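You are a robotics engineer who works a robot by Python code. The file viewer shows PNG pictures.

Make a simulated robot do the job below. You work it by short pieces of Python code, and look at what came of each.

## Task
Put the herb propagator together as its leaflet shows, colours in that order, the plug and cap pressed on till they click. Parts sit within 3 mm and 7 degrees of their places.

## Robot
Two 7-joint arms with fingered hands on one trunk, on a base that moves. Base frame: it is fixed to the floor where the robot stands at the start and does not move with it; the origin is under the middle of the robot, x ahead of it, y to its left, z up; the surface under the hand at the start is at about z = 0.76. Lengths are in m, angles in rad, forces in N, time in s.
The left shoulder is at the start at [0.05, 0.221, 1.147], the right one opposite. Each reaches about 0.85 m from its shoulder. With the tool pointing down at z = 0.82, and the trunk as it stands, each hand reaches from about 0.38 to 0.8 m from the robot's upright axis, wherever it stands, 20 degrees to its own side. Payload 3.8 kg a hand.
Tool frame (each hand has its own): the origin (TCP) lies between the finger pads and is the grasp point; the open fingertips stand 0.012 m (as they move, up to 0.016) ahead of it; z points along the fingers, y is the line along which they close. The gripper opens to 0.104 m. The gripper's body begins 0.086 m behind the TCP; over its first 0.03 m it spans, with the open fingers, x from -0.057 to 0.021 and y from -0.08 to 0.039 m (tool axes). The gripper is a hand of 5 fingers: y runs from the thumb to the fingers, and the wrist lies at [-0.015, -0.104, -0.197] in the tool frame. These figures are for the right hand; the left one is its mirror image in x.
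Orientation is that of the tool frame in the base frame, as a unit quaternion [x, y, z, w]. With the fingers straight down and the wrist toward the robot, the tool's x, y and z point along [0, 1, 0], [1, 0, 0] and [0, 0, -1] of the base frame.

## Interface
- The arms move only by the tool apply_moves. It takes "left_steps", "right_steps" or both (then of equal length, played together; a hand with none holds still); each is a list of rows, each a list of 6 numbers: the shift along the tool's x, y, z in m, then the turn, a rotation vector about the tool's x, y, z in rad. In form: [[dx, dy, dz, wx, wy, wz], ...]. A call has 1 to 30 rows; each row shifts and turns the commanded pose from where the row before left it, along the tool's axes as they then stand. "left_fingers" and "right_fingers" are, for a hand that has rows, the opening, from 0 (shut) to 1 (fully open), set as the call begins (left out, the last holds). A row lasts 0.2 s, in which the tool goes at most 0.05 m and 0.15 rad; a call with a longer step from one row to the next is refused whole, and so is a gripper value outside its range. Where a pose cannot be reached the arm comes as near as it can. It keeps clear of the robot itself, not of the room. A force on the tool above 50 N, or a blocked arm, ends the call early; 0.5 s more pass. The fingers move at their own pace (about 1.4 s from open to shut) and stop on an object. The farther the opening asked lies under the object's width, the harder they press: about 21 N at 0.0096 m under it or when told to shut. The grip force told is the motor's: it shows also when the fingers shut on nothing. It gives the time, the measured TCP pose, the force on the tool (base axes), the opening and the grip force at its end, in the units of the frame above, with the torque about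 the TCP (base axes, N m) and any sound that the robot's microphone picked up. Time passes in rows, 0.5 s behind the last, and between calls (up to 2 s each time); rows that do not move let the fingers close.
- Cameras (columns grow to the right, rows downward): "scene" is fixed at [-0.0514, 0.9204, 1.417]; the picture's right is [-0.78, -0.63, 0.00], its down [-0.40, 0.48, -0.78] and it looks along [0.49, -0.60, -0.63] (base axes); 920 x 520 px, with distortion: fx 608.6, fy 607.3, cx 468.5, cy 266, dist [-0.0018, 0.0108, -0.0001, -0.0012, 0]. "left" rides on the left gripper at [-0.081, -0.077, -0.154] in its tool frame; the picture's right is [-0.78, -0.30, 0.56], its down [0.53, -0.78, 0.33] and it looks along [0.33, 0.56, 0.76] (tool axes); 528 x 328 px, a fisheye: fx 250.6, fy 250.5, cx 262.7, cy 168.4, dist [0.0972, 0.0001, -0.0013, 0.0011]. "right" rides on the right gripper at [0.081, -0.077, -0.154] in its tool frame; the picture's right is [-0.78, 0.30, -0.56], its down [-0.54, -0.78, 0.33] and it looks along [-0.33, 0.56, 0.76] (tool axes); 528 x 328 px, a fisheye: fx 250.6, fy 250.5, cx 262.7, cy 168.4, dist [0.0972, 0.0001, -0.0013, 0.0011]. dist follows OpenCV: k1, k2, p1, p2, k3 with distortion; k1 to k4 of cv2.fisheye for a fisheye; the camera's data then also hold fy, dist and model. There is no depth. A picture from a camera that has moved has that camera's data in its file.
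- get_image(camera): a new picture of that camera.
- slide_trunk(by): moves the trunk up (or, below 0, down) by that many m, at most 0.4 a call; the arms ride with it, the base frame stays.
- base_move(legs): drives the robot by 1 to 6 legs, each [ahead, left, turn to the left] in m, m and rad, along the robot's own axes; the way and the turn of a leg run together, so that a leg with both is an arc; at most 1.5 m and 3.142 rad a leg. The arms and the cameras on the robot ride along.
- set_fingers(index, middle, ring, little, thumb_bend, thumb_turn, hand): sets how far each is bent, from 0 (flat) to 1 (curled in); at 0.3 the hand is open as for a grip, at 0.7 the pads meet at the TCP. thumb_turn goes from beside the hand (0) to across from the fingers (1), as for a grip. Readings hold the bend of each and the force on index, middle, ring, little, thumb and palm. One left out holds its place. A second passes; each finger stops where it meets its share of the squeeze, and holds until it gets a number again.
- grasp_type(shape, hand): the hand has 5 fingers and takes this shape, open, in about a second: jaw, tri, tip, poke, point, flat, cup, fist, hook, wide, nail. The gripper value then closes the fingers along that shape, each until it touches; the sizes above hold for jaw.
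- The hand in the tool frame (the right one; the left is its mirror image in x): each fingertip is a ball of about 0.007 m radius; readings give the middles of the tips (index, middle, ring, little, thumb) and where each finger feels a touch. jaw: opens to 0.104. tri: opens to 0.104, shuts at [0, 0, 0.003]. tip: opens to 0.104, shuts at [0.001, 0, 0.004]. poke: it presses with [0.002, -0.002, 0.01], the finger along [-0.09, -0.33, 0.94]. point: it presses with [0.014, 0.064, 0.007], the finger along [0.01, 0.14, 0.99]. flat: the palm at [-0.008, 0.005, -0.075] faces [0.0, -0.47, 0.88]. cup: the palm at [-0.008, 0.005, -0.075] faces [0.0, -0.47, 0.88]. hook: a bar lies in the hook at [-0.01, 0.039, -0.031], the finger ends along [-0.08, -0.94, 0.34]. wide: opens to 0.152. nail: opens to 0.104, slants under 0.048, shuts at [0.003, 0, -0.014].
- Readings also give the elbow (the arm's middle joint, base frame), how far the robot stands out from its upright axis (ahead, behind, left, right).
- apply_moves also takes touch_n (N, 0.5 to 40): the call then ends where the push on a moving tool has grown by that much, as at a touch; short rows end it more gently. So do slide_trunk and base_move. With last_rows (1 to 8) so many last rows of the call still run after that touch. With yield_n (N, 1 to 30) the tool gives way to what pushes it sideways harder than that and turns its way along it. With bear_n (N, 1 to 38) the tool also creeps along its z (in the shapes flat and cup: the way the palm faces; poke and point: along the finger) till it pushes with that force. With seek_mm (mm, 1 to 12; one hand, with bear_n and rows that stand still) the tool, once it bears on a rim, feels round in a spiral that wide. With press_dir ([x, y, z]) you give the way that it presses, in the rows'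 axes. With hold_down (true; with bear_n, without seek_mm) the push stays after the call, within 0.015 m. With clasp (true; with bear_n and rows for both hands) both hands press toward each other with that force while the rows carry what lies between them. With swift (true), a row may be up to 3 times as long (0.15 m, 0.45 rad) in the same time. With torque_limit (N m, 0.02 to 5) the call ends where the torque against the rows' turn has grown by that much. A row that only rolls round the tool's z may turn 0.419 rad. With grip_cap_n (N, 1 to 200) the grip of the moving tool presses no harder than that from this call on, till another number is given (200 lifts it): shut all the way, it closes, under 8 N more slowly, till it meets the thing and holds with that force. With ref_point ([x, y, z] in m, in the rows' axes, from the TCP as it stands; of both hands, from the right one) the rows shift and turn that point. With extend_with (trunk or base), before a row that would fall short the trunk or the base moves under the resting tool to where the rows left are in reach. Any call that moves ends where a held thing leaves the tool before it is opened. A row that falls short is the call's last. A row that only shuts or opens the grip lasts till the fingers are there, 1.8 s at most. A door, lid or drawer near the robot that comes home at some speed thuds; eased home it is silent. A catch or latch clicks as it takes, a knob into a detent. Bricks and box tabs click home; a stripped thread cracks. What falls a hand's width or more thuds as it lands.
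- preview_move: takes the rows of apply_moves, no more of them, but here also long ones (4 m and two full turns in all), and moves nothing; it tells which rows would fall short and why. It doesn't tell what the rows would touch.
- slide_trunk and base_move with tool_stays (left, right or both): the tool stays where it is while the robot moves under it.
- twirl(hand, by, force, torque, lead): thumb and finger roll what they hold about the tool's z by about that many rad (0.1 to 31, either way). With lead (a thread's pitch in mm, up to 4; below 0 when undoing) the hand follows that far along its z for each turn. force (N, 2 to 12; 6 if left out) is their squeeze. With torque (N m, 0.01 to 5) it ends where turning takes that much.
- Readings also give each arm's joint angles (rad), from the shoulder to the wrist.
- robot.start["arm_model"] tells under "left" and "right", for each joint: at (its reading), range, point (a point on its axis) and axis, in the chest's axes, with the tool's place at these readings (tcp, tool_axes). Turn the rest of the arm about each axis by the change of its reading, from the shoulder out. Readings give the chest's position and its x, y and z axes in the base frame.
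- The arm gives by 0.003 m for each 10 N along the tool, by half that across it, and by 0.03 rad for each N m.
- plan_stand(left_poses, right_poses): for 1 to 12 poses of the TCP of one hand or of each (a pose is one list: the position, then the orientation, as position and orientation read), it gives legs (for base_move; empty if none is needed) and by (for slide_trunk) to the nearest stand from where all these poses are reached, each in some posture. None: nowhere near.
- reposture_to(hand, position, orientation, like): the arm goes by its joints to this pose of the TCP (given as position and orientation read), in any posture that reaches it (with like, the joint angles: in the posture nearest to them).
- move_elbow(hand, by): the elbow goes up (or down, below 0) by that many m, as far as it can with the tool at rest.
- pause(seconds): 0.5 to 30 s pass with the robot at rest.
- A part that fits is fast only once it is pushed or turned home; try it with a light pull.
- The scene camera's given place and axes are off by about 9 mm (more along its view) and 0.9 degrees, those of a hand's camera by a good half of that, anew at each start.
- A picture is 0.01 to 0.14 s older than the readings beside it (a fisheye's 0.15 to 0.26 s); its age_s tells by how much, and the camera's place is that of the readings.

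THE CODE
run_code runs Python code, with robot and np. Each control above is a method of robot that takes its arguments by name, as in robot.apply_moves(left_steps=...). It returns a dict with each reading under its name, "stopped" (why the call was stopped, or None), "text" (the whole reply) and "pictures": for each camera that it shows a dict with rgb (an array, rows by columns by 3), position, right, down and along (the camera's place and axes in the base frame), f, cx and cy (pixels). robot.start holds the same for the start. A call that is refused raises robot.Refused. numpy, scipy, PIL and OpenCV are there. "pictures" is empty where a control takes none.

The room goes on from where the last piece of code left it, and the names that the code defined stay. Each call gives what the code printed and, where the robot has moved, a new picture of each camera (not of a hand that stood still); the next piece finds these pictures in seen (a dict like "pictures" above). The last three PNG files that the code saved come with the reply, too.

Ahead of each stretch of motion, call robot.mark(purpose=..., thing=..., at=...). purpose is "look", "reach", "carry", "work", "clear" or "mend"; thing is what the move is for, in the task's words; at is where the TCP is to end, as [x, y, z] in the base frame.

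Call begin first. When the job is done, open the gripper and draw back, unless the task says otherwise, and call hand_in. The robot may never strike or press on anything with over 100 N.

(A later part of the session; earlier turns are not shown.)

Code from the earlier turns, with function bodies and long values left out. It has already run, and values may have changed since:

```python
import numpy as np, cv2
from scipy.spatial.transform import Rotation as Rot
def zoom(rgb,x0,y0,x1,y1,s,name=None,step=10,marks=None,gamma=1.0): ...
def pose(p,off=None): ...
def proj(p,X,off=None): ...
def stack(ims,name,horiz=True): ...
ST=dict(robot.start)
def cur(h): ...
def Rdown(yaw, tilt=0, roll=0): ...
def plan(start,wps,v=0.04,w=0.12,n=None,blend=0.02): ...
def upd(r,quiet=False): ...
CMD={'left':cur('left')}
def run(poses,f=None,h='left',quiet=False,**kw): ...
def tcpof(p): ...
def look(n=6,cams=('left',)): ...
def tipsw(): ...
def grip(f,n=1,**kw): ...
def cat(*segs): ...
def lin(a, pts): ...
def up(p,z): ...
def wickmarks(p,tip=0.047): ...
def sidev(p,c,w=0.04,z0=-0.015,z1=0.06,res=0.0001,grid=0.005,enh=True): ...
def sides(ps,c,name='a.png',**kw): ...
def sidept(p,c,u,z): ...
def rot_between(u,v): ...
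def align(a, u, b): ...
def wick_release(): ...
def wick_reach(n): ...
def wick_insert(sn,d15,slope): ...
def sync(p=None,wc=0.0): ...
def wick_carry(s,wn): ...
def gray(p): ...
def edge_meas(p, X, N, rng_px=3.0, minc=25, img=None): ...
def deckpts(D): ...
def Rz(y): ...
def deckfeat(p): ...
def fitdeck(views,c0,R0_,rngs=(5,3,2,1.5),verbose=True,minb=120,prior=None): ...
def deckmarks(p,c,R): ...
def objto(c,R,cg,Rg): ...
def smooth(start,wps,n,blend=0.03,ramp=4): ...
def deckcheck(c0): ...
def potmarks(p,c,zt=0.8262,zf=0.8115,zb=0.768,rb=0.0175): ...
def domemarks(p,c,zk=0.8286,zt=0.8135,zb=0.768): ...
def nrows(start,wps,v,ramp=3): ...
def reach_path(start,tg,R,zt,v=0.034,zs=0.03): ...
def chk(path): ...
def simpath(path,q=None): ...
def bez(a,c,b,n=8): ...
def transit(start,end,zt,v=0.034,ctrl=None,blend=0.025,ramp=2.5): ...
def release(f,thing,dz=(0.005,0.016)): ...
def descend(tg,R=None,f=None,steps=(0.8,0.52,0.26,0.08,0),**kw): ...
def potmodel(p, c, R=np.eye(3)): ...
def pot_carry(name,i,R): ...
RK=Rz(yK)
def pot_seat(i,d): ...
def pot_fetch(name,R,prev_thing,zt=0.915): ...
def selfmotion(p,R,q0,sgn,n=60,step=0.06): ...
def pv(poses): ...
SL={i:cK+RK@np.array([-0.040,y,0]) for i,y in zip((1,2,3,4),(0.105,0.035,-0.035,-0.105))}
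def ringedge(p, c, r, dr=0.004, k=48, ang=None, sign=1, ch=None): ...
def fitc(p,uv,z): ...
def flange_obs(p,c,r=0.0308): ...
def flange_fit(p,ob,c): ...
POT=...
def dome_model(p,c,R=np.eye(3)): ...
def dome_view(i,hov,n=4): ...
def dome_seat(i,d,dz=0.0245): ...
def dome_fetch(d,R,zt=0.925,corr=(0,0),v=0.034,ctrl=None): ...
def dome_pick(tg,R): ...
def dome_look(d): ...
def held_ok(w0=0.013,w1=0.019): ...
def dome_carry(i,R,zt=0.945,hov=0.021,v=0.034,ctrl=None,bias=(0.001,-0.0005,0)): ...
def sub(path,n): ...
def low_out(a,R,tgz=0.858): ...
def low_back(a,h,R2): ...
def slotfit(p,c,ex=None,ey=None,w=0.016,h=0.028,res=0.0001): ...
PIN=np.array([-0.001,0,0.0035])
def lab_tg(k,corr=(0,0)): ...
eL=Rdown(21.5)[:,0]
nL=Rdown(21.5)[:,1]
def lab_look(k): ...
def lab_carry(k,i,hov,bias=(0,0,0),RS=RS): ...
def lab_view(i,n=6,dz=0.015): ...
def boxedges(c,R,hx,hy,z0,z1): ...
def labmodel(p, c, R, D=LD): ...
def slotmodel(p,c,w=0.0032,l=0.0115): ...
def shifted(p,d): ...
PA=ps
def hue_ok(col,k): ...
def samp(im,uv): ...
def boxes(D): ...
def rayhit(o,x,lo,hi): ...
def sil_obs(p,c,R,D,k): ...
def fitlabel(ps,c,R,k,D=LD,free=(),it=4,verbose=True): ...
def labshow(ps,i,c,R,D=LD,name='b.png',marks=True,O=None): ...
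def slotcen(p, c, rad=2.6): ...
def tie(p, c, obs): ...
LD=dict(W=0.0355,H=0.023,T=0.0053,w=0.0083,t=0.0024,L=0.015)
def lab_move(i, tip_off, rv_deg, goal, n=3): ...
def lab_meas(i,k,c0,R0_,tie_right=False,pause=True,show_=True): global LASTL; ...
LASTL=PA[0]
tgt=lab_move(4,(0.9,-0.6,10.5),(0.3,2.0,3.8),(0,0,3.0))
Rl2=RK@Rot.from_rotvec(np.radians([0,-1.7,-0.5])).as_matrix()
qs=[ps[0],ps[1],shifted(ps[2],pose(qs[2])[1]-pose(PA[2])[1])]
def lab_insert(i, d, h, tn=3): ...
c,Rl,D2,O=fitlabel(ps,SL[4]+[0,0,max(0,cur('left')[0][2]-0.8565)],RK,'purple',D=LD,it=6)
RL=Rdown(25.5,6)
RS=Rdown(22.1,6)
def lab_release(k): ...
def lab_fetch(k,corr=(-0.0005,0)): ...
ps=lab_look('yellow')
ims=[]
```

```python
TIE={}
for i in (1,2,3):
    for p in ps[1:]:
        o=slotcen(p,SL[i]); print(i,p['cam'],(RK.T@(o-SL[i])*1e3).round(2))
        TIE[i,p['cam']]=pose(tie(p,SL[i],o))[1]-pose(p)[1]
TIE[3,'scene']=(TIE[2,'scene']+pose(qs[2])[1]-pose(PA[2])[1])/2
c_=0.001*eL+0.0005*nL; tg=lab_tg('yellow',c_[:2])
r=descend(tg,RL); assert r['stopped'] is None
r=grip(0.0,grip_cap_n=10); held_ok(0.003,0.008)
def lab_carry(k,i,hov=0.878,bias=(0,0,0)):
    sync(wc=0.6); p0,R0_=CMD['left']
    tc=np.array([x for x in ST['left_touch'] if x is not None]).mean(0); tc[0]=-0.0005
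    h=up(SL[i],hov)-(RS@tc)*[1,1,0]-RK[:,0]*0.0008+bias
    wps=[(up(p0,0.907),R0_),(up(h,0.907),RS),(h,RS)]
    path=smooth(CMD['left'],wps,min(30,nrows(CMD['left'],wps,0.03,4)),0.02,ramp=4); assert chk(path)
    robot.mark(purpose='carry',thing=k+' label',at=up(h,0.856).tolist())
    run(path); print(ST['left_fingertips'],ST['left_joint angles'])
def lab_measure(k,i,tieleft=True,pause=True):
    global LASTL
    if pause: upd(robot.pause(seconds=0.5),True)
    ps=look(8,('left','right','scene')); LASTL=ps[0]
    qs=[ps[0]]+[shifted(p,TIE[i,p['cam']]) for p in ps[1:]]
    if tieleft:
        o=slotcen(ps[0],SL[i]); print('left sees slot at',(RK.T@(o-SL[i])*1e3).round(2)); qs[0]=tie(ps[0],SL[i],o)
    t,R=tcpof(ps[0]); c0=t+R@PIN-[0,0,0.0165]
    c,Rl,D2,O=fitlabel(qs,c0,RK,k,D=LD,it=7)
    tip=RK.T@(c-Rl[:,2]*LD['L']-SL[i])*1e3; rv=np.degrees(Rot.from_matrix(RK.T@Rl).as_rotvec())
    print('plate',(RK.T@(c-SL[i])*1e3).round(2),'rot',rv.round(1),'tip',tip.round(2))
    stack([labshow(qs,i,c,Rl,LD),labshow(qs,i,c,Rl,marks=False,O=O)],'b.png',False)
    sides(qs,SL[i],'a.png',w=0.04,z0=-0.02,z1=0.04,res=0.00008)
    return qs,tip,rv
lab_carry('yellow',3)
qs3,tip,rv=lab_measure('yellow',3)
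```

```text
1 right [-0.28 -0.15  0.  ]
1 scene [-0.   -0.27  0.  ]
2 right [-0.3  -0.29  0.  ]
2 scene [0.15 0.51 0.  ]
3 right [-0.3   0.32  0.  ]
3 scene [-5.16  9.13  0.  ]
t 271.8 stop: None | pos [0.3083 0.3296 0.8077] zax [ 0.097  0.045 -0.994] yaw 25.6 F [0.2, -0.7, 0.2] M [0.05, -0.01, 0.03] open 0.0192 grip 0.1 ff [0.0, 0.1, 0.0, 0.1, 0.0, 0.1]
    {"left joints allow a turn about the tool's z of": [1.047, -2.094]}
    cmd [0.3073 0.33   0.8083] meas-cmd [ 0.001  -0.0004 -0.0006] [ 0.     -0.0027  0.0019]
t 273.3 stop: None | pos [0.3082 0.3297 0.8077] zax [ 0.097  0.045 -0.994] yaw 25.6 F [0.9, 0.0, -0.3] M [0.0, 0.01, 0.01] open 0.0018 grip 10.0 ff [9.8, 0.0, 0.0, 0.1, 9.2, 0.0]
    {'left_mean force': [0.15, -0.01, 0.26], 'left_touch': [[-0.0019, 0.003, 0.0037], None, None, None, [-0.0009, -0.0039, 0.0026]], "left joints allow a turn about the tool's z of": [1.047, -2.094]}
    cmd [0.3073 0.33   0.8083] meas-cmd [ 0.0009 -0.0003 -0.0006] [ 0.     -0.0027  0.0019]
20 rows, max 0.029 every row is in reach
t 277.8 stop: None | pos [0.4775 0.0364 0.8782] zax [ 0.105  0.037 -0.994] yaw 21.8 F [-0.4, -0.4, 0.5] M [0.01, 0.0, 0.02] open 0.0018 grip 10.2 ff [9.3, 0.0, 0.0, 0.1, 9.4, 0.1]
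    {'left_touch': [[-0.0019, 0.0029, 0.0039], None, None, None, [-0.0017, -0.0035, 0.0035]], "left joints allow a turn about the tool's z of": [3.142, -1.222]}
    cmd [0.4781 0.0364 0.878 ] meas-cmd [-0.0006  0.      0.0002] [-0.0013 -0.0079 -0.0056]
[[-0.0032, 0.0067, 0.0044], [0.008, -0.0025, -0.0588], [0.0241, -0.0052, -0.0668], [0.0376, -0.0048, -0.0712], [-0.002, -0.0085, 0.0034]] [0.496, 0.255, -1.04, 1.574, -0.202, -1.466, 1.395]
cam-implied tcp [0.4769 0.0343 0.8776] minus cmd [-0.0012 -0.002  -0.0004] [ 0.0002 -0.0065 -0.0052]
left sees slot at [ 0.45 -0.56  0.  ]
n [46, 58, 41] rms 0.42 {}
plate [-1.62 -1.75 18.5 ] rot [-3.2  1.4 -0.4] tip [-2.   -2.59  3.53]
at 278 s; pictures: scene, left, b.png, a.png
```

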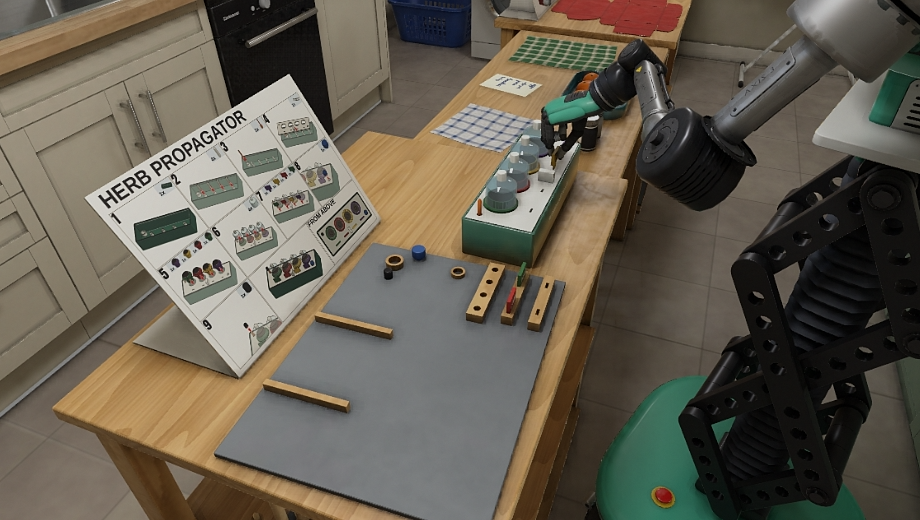

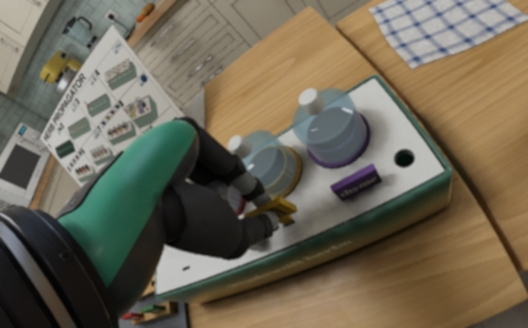

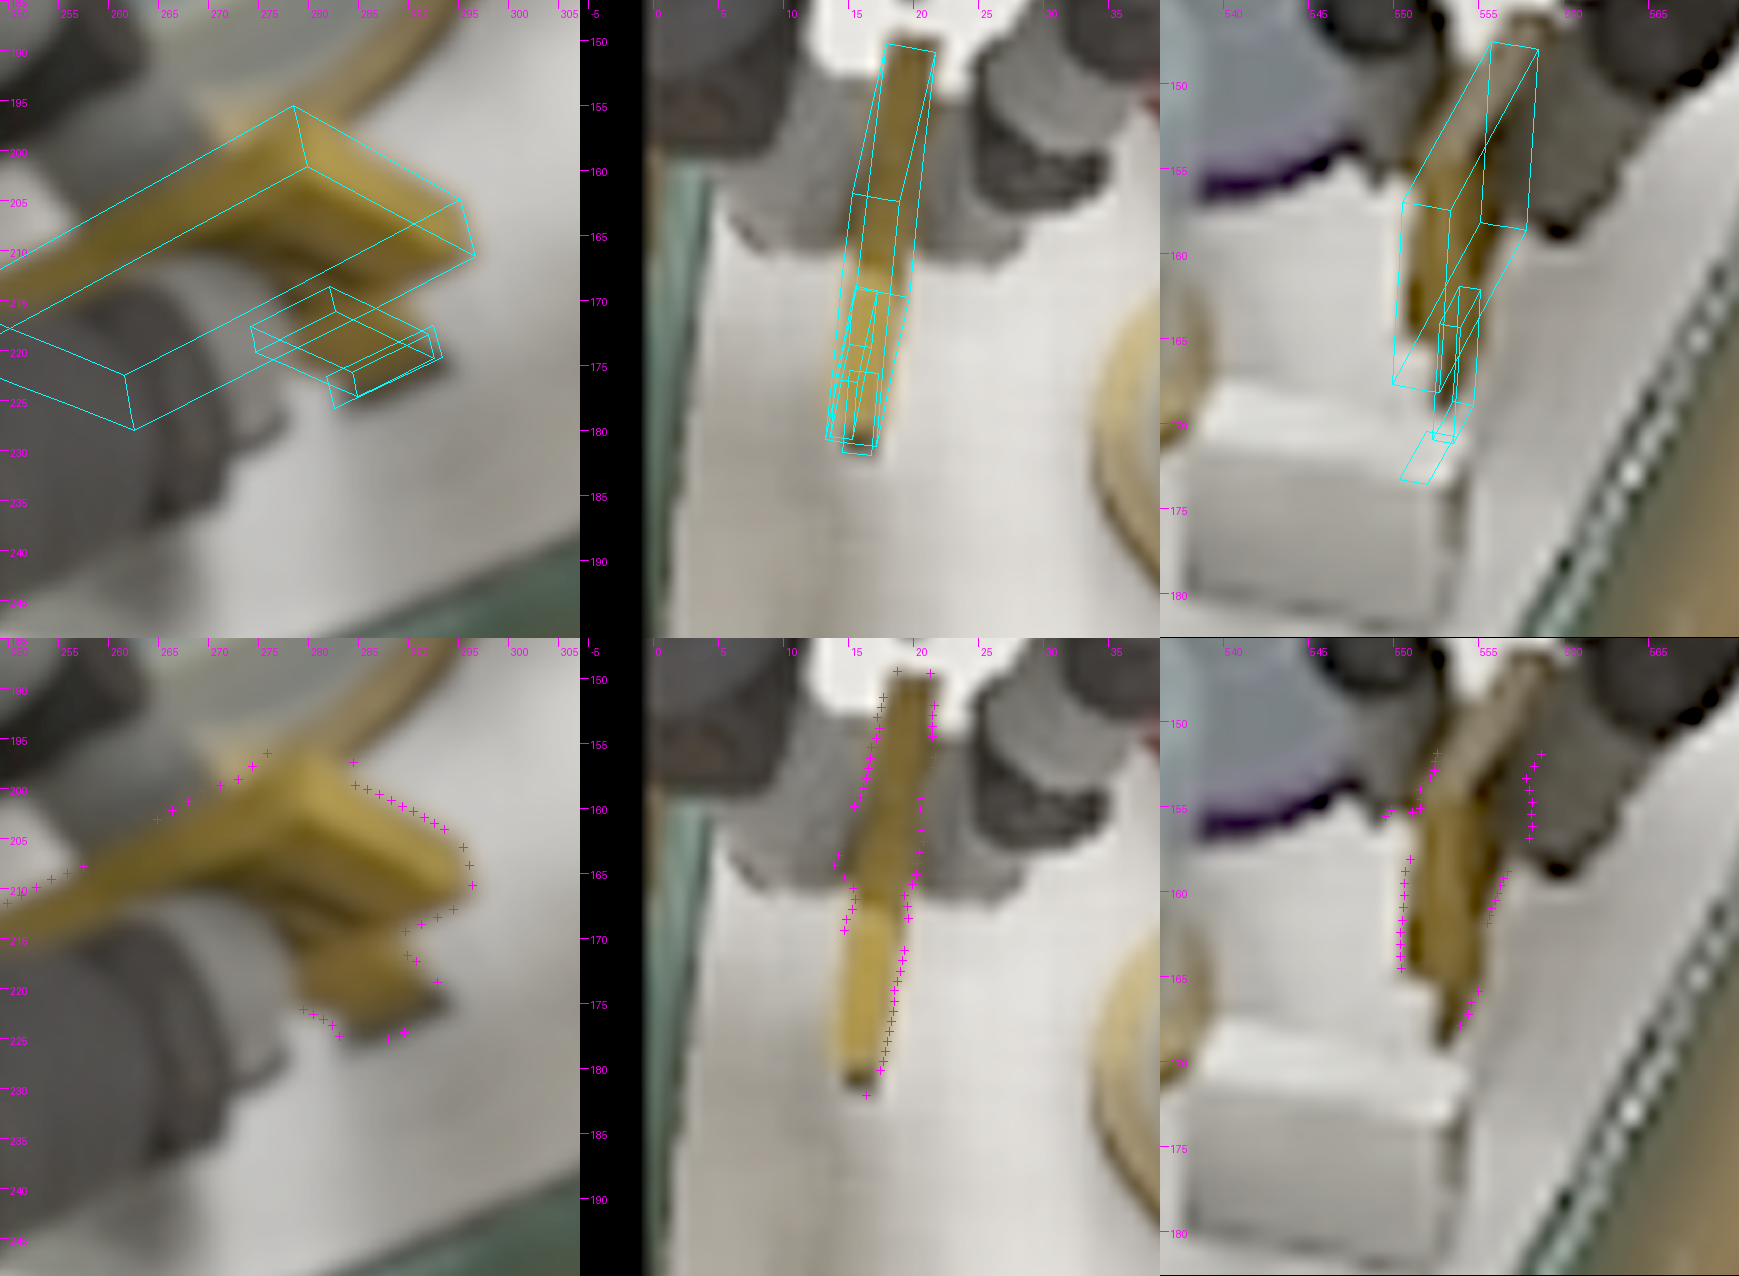

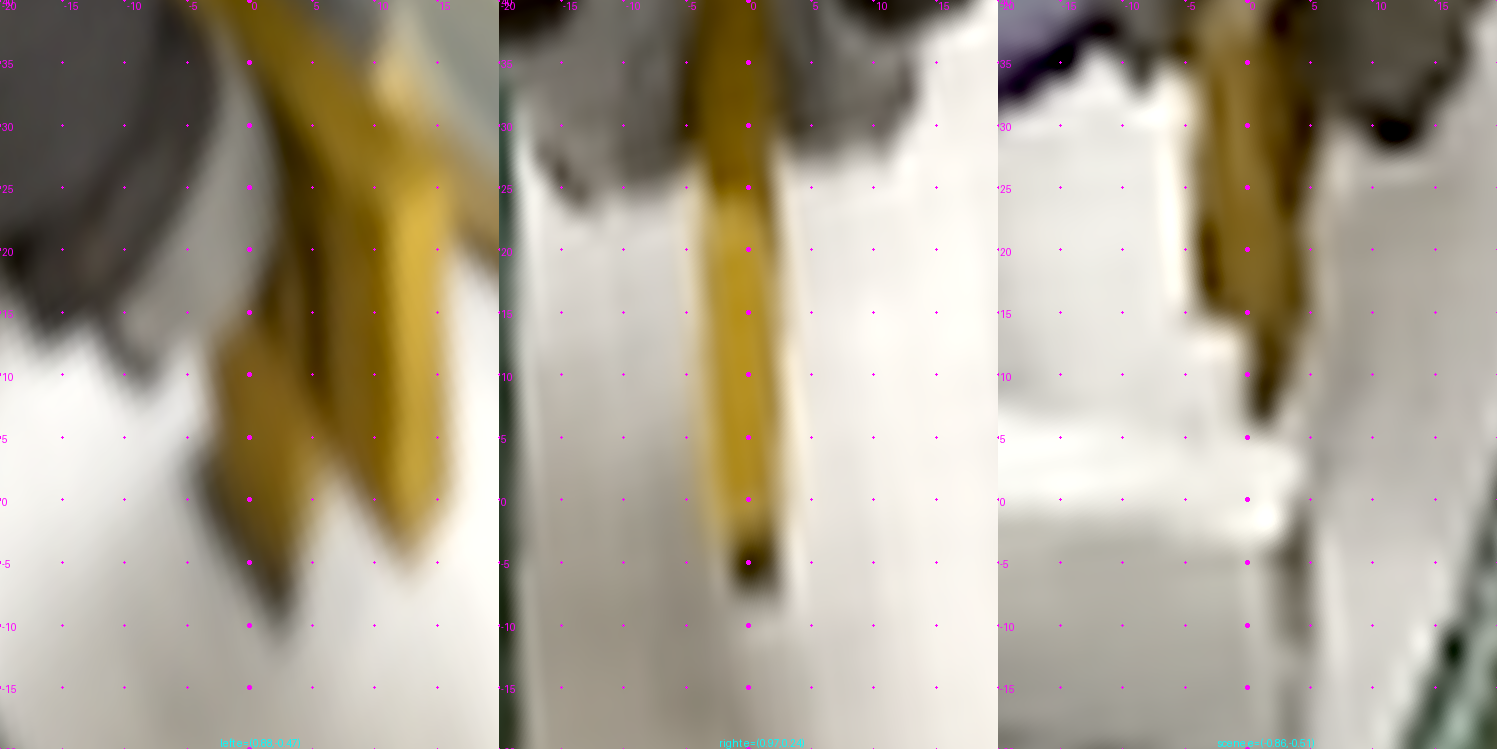

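```python
t1=CMD['left'][0]+RK@np.array([1.6,2.8,-4.0])*1e-3
r=run(plan(CMD['left'],[(t1,CMD['left'][1])],n=3))
qs3,tip,rv=lab_measure('yellow',3,tieleft=False)
```

```text
t 279.3 stop: None | pos [0.4784 0.0395 0.8736] zax [ 0.105  0.037 -0.994] yaw 21.8 F [0.5, -0.3, -0.4] M [0.0, -0.04, -0.01] open 0.0018 grip 10.1 ff [9.4, 0.0, 0.0, 0.0, 9.4, 0.0]
    {'left_touch': [[-0.0024, 0.0031, 0.0041], None, None, None, [-0.0028, -0.0032, 0.0033]], "left joints allow a turn about the tool's z of": [3.142, -1.396]}
    cmd [0.4787 0.0395 0.874 ] meas-cmd [-0.0003 -0.     -0.0004] [-0.0013 -0.0079 -0.0056]
cam-implied tcp [0.4779 0.0386 0.8729] minus cmd [-0.0008 -0.001  -0.0011] [-0.0004 -0.0079 -0.0053]
n [46, 61, 38] rms 0.32 {}
plate [ 0.24  0.66 15.55] rot [-3.6  0.6 -0.4] tip [ 0.07 -0.28  0.58]
at 280 s; pictures: scene, left, b.png, a.png
```

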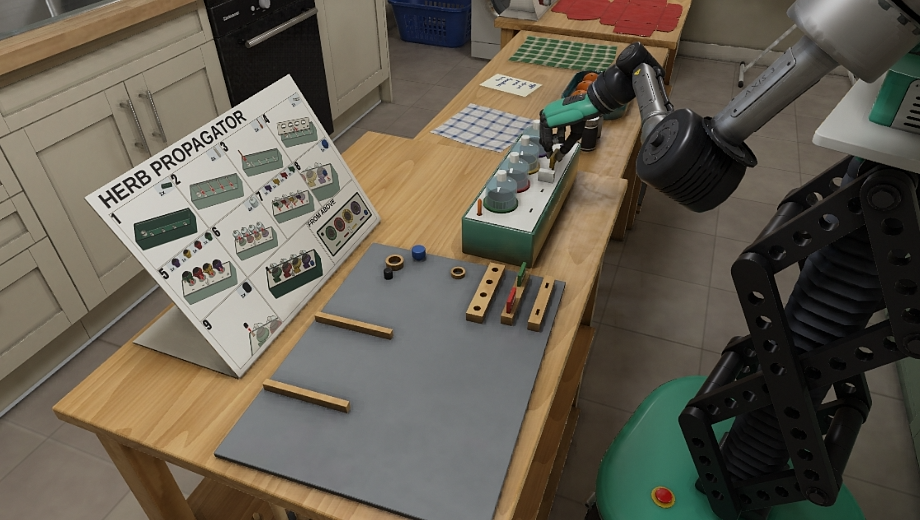

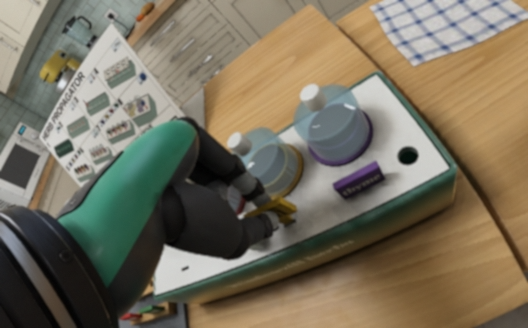

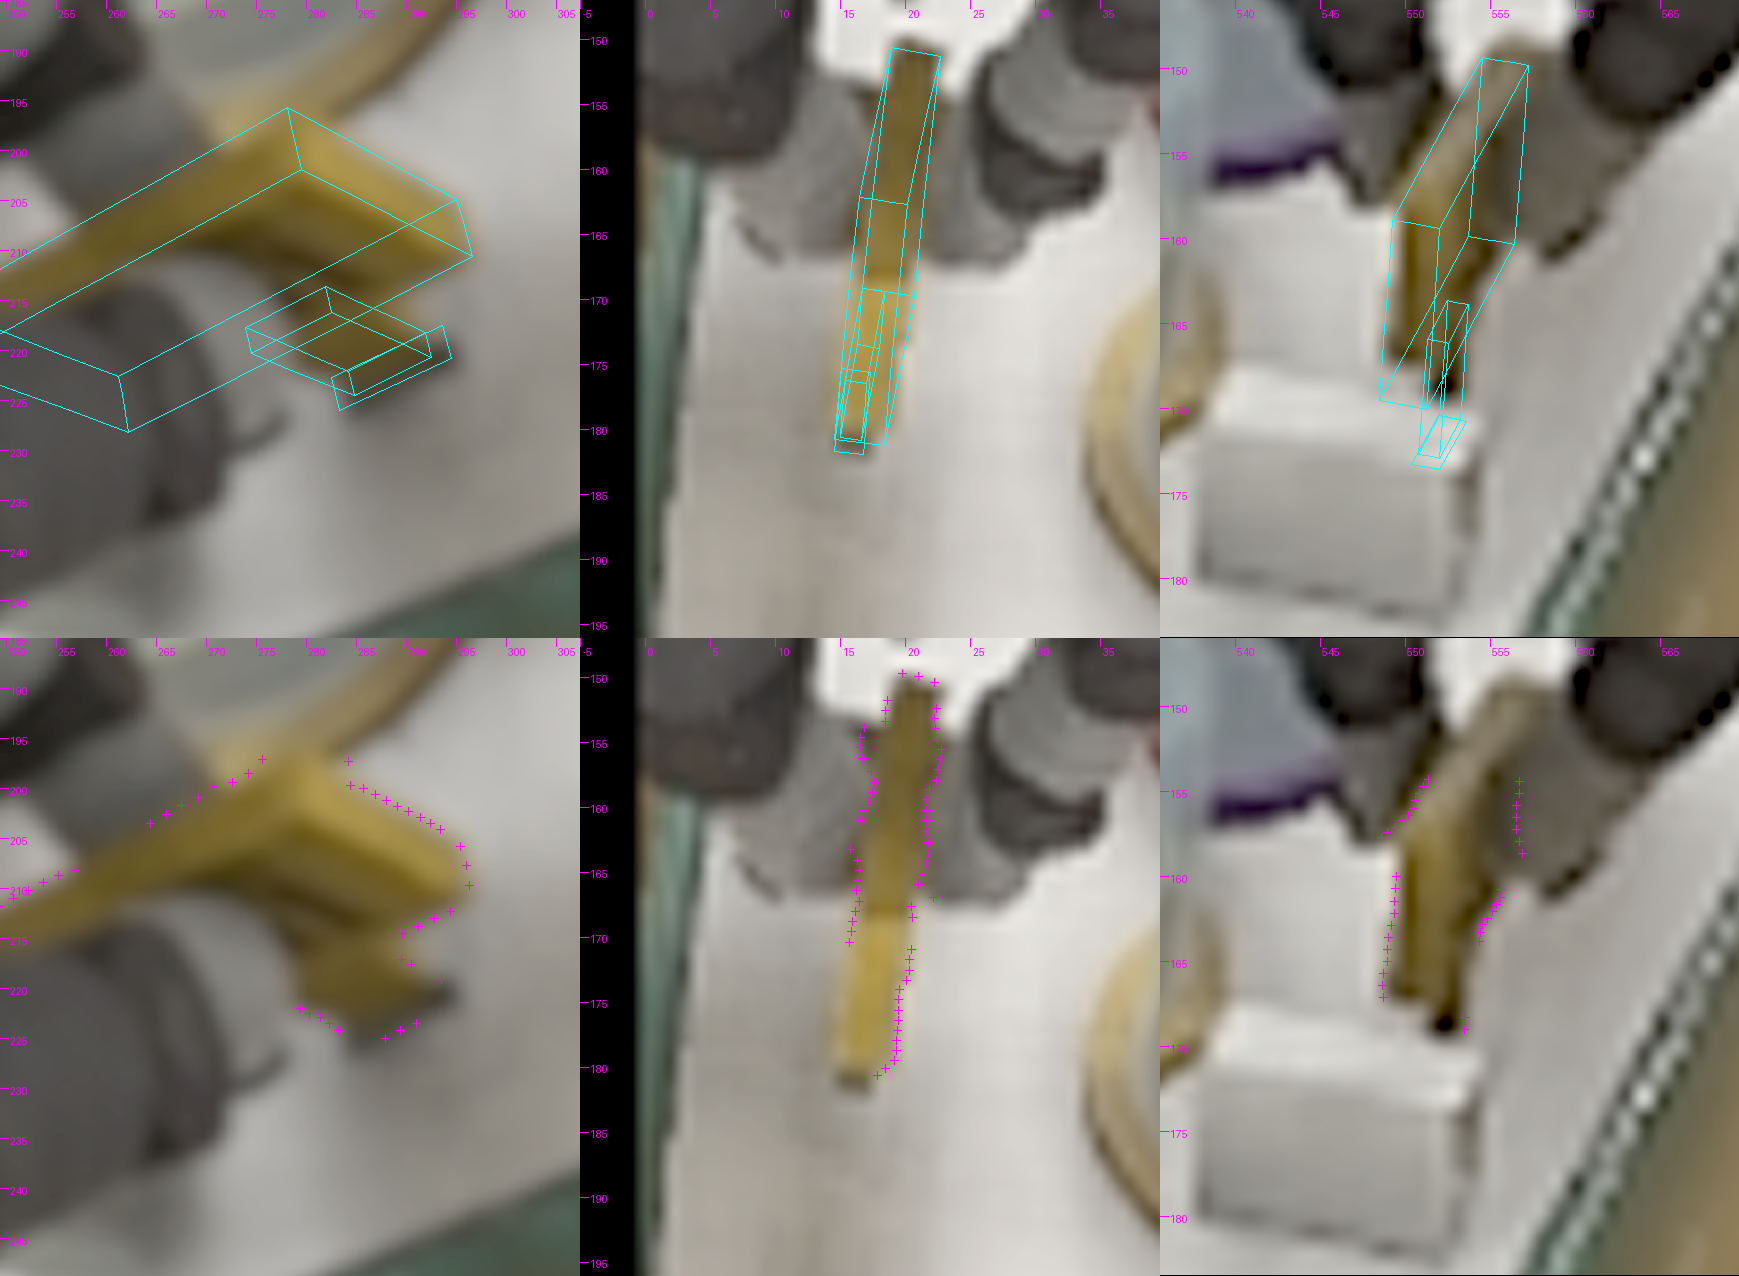

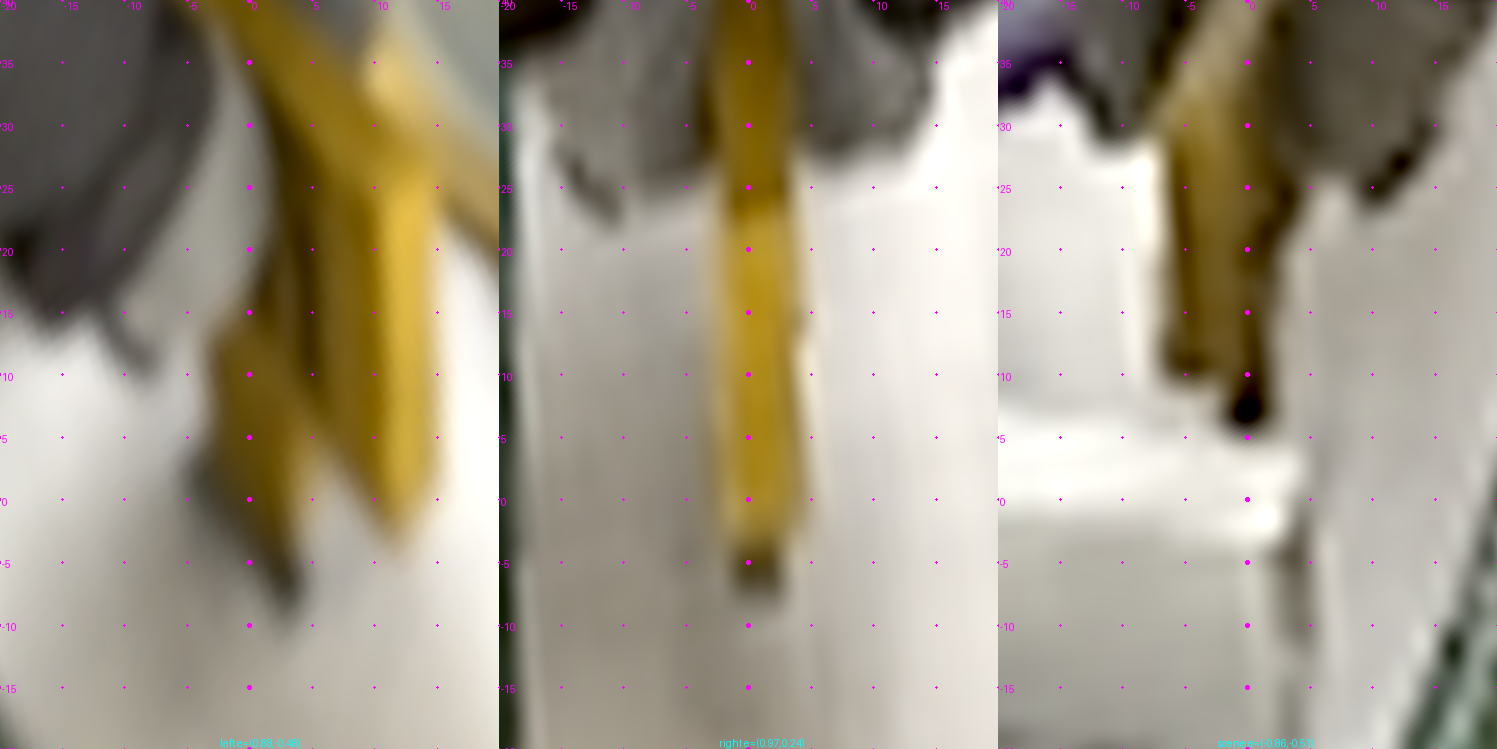

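```python
def lab_seated(k,i):
    ps=look(6,('left','right','scene'))
    stack([labshow(ps,i,SL[i],RK,LD),labshow(ps,i,SL[i],RK,marks=False)],'b.png',False); return ps
r=lab_insert(3,(0,0.4),18.3)
ps=lab_seated('yellow',3)
```

```text
t 281.1 stop: stopped in row 4 (left hand): the force on the tool changed by as much as was asked; the commanded pose now lies on the row's line, as far along as the tool got | pos [0.4778 0.0384 0.8715] zax [ 0.105  0.037 -0.994] yaw 21.8 F [-0.2, -0.1, 1.7] M [0.0, 0.0, -0.02] open 0.0004 grip 10.1 ff [9.8, 0.1, 0.0, 0.0, 9.7, 0.0]
    {'left_touch': [[-0.0033, 0.0029, 0.0042], None, None, None, [-0.0014, -0.0029, 0.0038]], "left joints allow a turn about the tool's z of": [3.142, -1.222], 'stopped in row 4 (left hand)': "the force on the tool changed by as much as was asked; the commanded pose now lies on the row's line, as far along as the tool got"}
    cmd [0.4778 0.0384 0.8715] meas-cmd [0. 0. 0.] [0. 0. 0.]
sank 1.8 mm
cam-implied tcp [0.4789 0.0399 0.8714] minus cmd [ 0.0011  0.0015 -0.0001] [ 0.0018 -0.0008  0.0005]
at 281 s; pictures: scene, b.png
```

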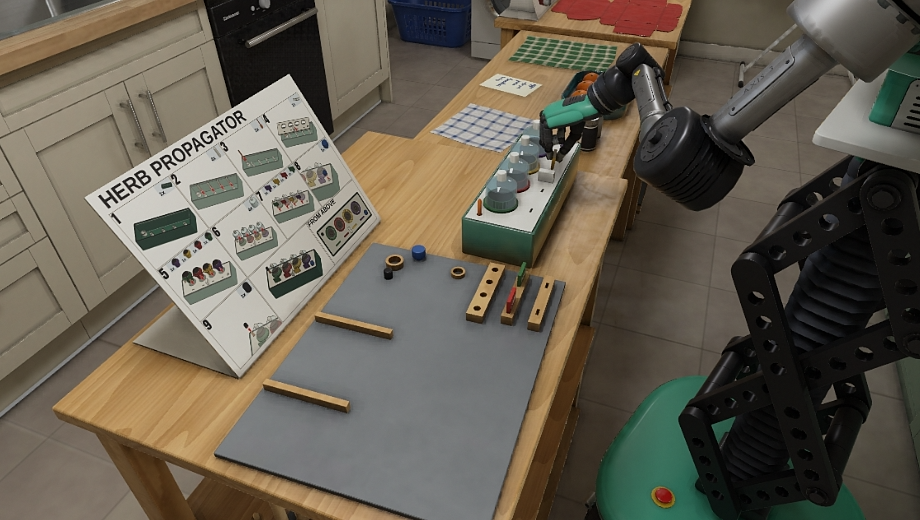

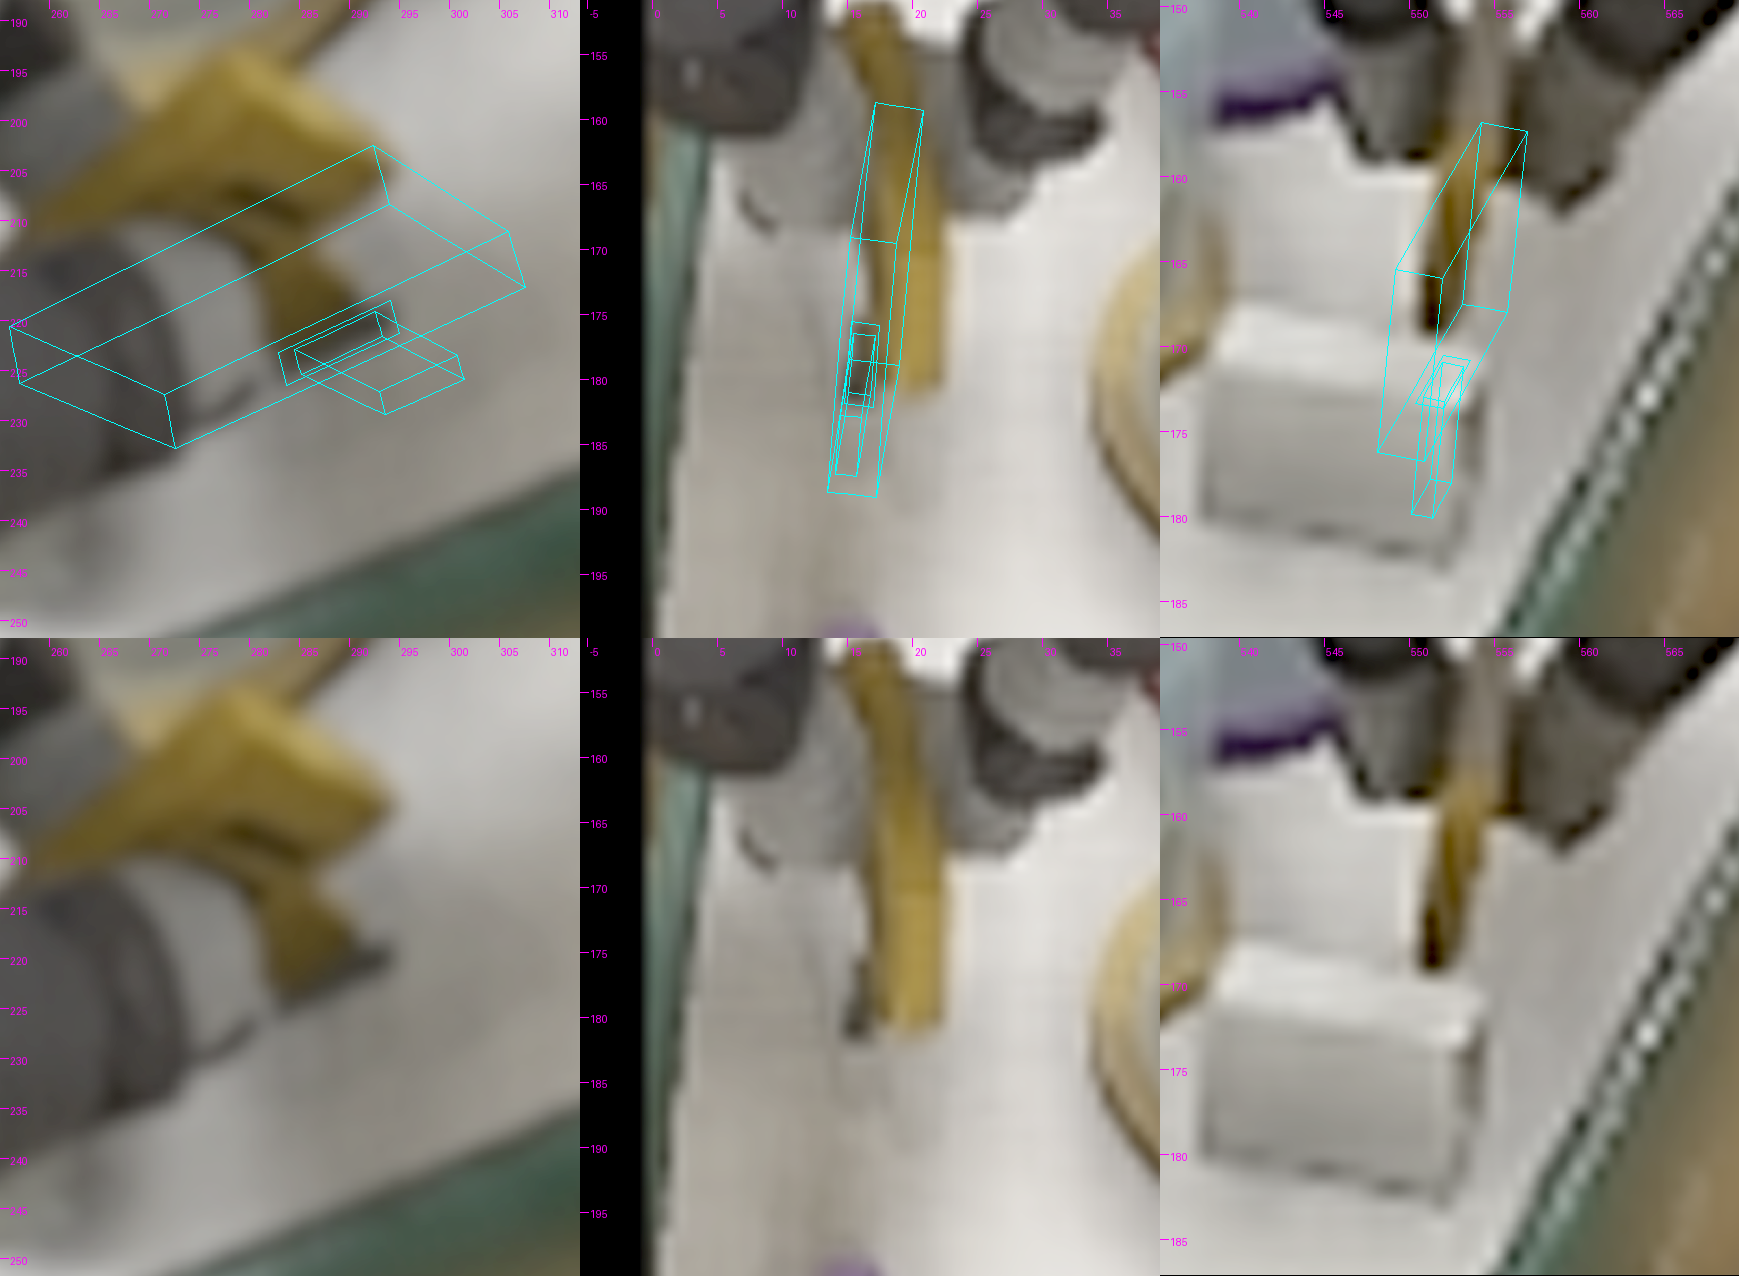

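```python
print(ST['left_fingertips'],ST['left_bend'],ST['left_touch'])
upd(robot.pause(seconds=0.5)); print(ST['left_fingertips'],ST['left_bend'])
ps=look(8,('left','right','scene')); LASTL=ps[0]
qs=[ps[0]]+[shifted(p,TIE[3,p['cam']]) for p in ps[1:]]
R0_=RK@Rot.from_rotvec(np.radians([0,0,15])).as_matrix()
c,Rl,D2,O=fitlabel(qs,SL[3]+RK@[0.001,0,0.016],R0_,'yellow',D=LD,it=8)
tip=RK.T@(c-Rl[:,2]*LD['L']-SL[3])*1e3; rv=np.degrees(Rot.from_matrix(RK.T@Rl).as_rotvec())
print('plate',(RK.T@(c-SL[3])*1e3).round(2),'rot',rv.round(1),'tip',tip.round(2))
stack([labshow(qs,3,c,Rl,LD),labshow(qs,3,c,Rl,marks=False)],'b.png',False)
_=sides(qs,SL[3],'a.png',w=0.04,z0=-0.02,z1=0.05,res=0.00008)
```

```text
[[-0.002, 0.0064, 0.0046], [0.008, -0.0025, -0.0588], [0.0241, -0.0052, -0.0668], [0.0376, -0.0048, -0.0712], [-0.0021, -0.0091, 0.002]] [0.68, 1.0, 1.0, 1.0, 0.7, 1.0] [[-0.0033, 0.0029, 0.0042], None, None, None, [-0.0014, -0.0029, 0.0038]]
t 281.7 stop: None | pos [0.4788 0.0388 0.8719] zax [ 0.105  0.037 -0.994] yaw 21.8 F [0.1, 0.4, 1.9] M [0.0, -0.03, -0.01] open 0.0004 grip 9.8 ff [9.9, 0.0, 0.0, 0.0, 9.8, 0.0]
    {'left_mean force': [0.04, 0.4, 1.15], 'left_touch': [[-0.0029, 0.0039, 0.0043], None, None, None, [-0.0015, -0.0027, 0.003]]}
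[[-0.002, 0.0064, 0.0046], [0.008, -0.0025, -0.0588], [0.0241, -0.0052, -0.0668], [0.0376, -0.0048, -0.0712], [-0.0021, -0.0091, 0.002]] [0.68, 1.0, 1.0, 1.0, 0.7, 1.0]
cam-implied tcp [0.4776 0.0394 0.8725] minus cmd [-0.0002  0.001   0.001 ] [ 0.0022  0.001  -0.0002]
n [32, 57, 26] rms 0.36 {}
plate [ 0.74  1.27 14.91] rot [-3.8 -3.1 10.1] tip [ 1.63  0.35 -0.03]
at 282 s; pictures: scene, b.png, a.png
```

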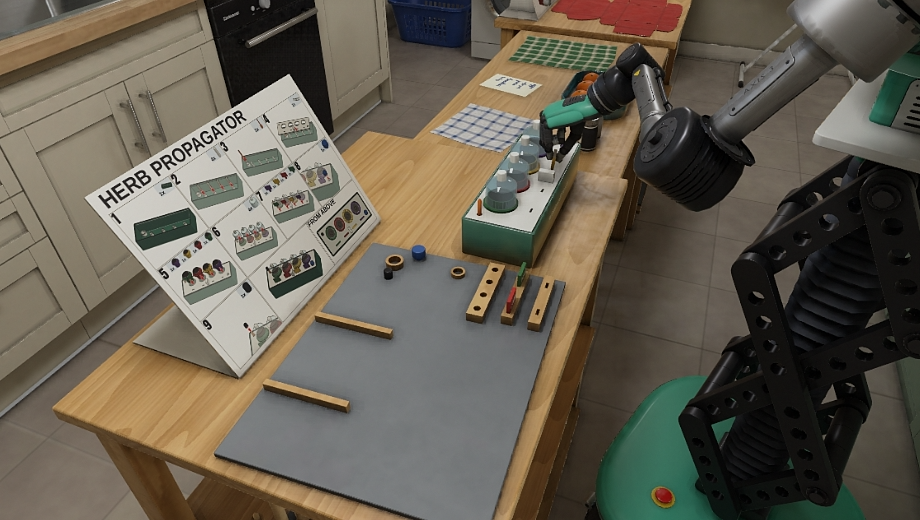

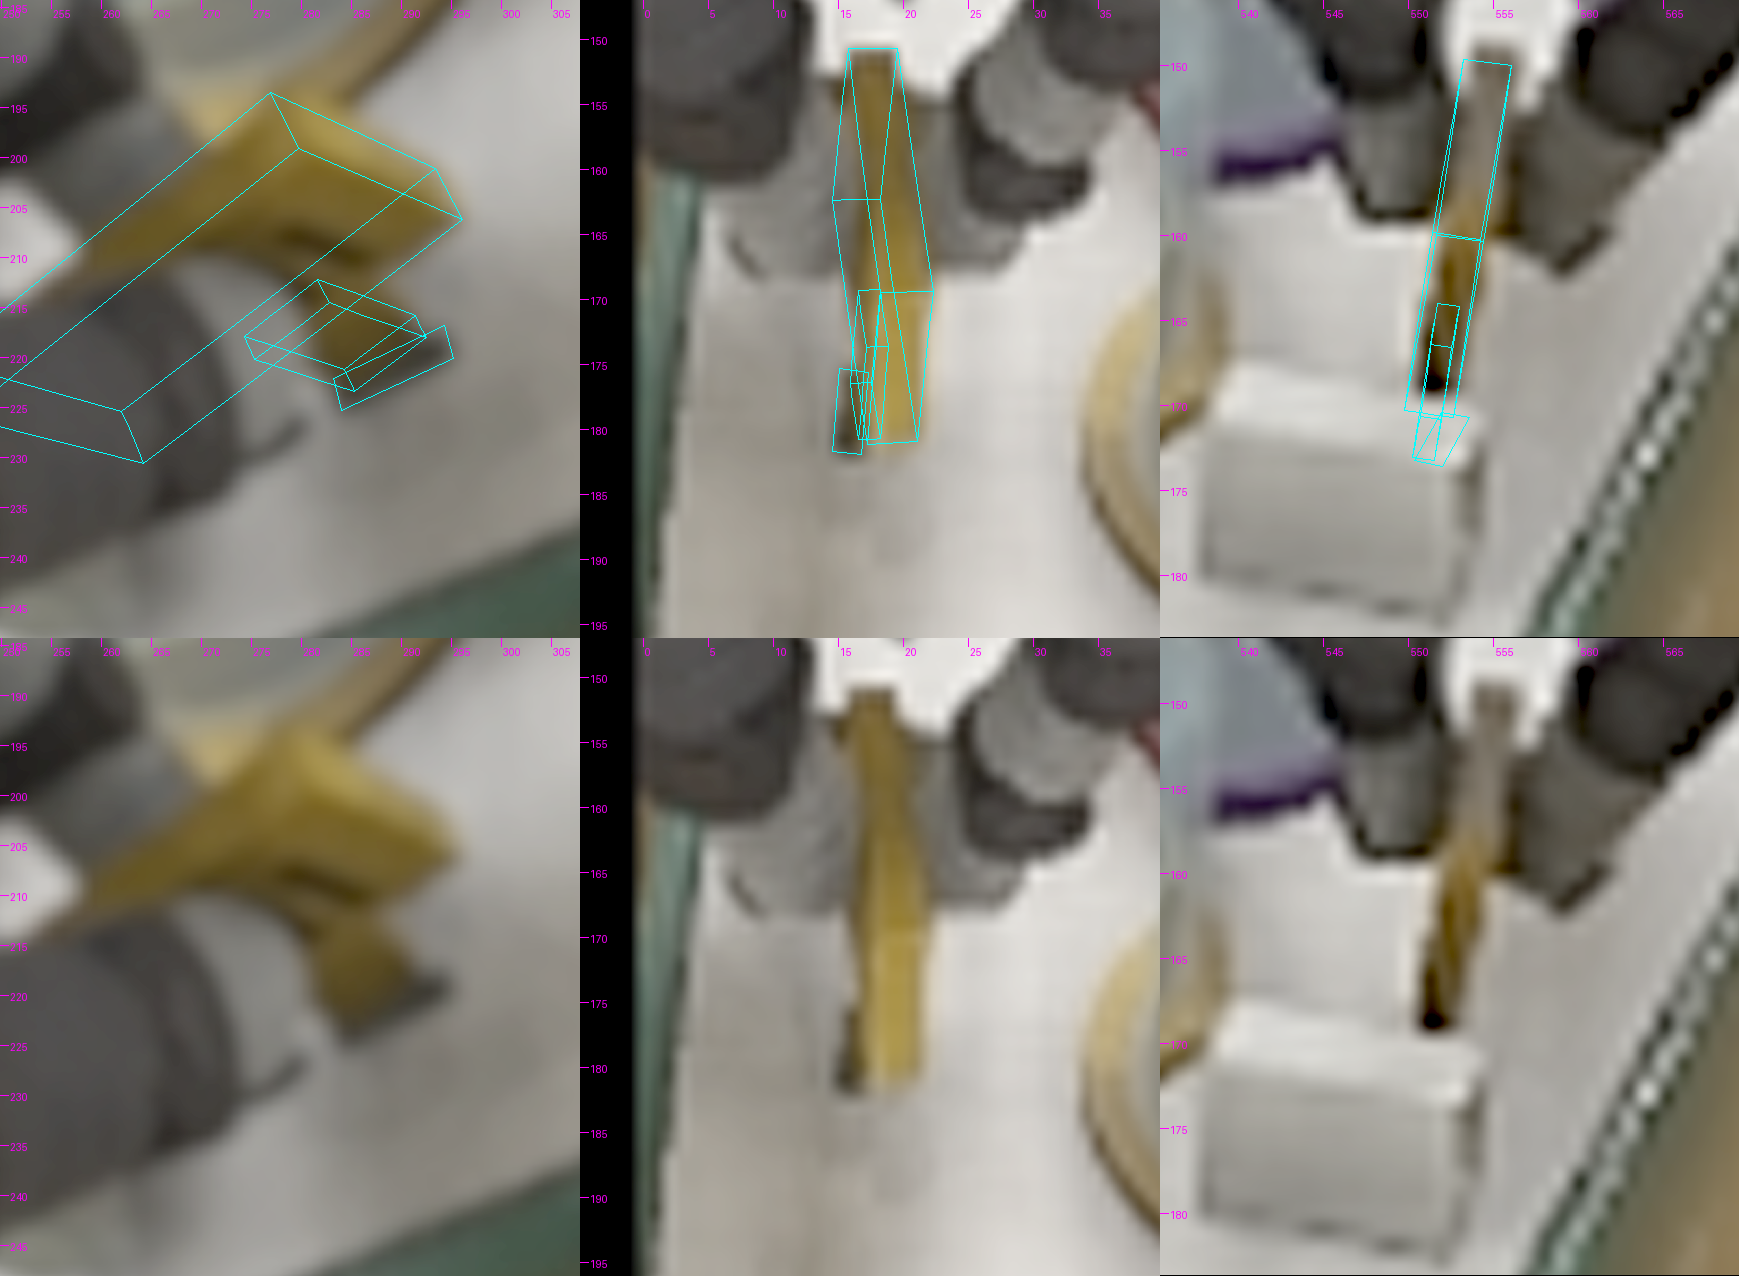

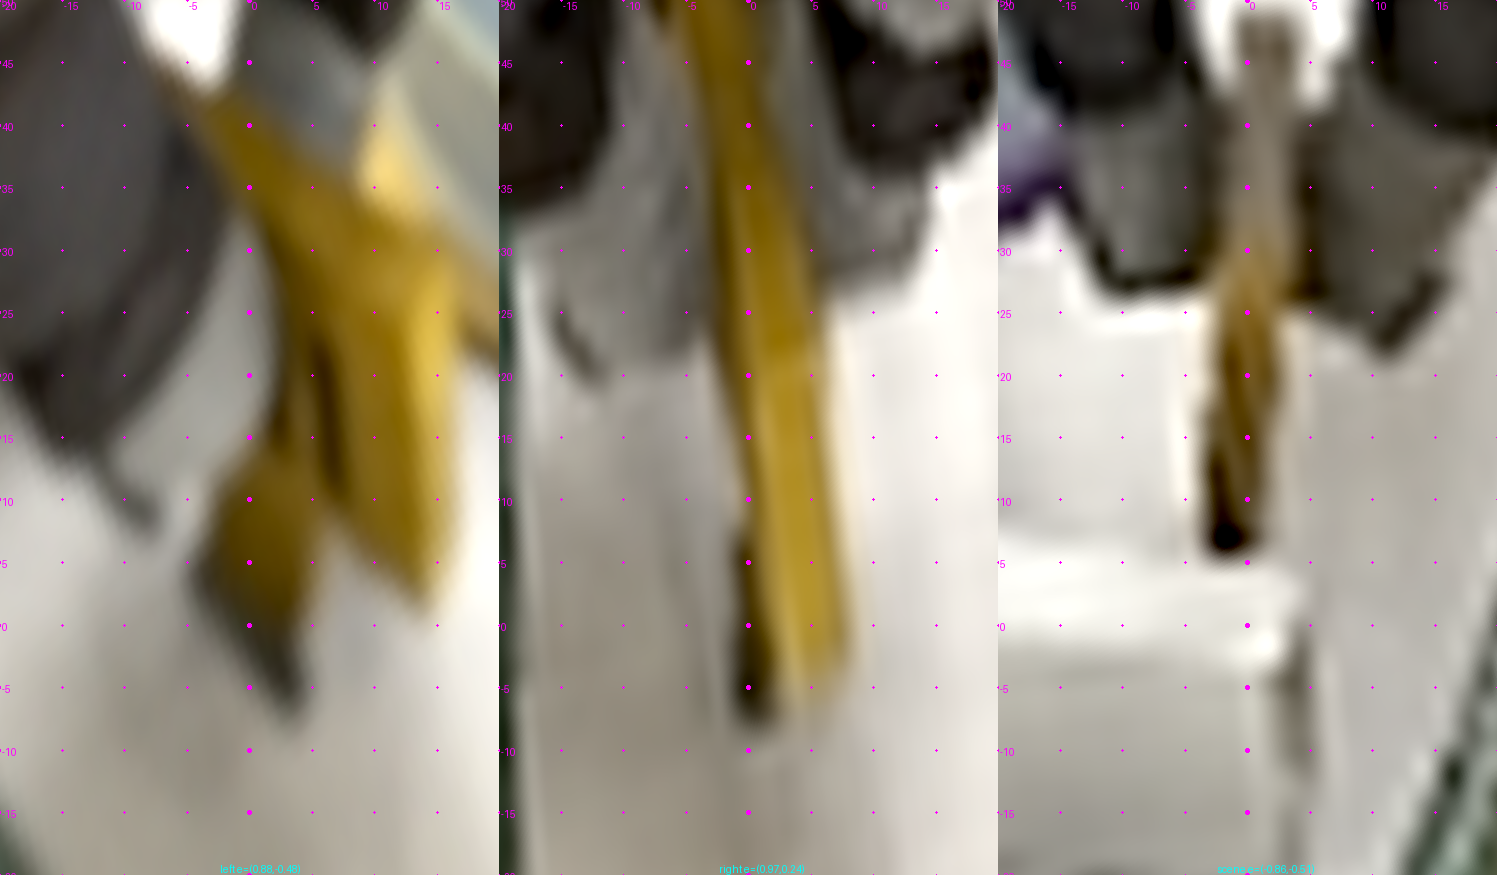

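```python
sync(wc=0.3)
robot.mark(purpose='mend',thing='yellow label',at=(CMD['left'][0]+[0,0,0.002]).tolist())
t,R=CMD['left']
tgt=lab_move(3,(1.6,0.3,0),(0.5,1.0,-8.5),(0.2,0.0,2.0))
r=run([CMD['left'],(t+[0,0,0.0015],R)]+plan((t+[0,0,0.0015],R),[tgt],n=3)[1:])
qs3,tip,rv=lab_measure('yellow',3,tieleft=False)
```

```text
t 282.8 stop: None | pos [0.478  0.0388 0.8737] zax [ 0.083  0.028 -0.996] yaw 13.1 F [0.4, 0.1, -0.1] M [0.01, 0.0, -0.03] open 0.0004 grip 10.0 ff [10.0, 0.1, 0.1, 0.0, 10.0, 0.0]
    {'left_touch': [[-0.0028, 0.0029, 0.004], None, None, None, [-0.0018, -0.0021, 0.0044]], "left joints allow a turn about the tool's z of": [2.967, -1.396]}
    cmd [0.4779 0.0384 0.874 ] meas-cmd [ 0.0001  0.0004 -0.0003] [ 0.0016  0.0067 -0.0015]
cam-implied tcp [0.4774 0.0373 0.8737] minus cmd [-0.0005 -0.0011 -0.0004] [-0.0016  0.006   0.0012]
n [41, 55, 33] rms 0.31 {}
plate [-1.06 -0.59 15.2 ] rot [-3.7  0.7  0.3] tip [-1.25 -1.55  0.23]
at 283 s; pictures: scene, left, b.png, a.png
```

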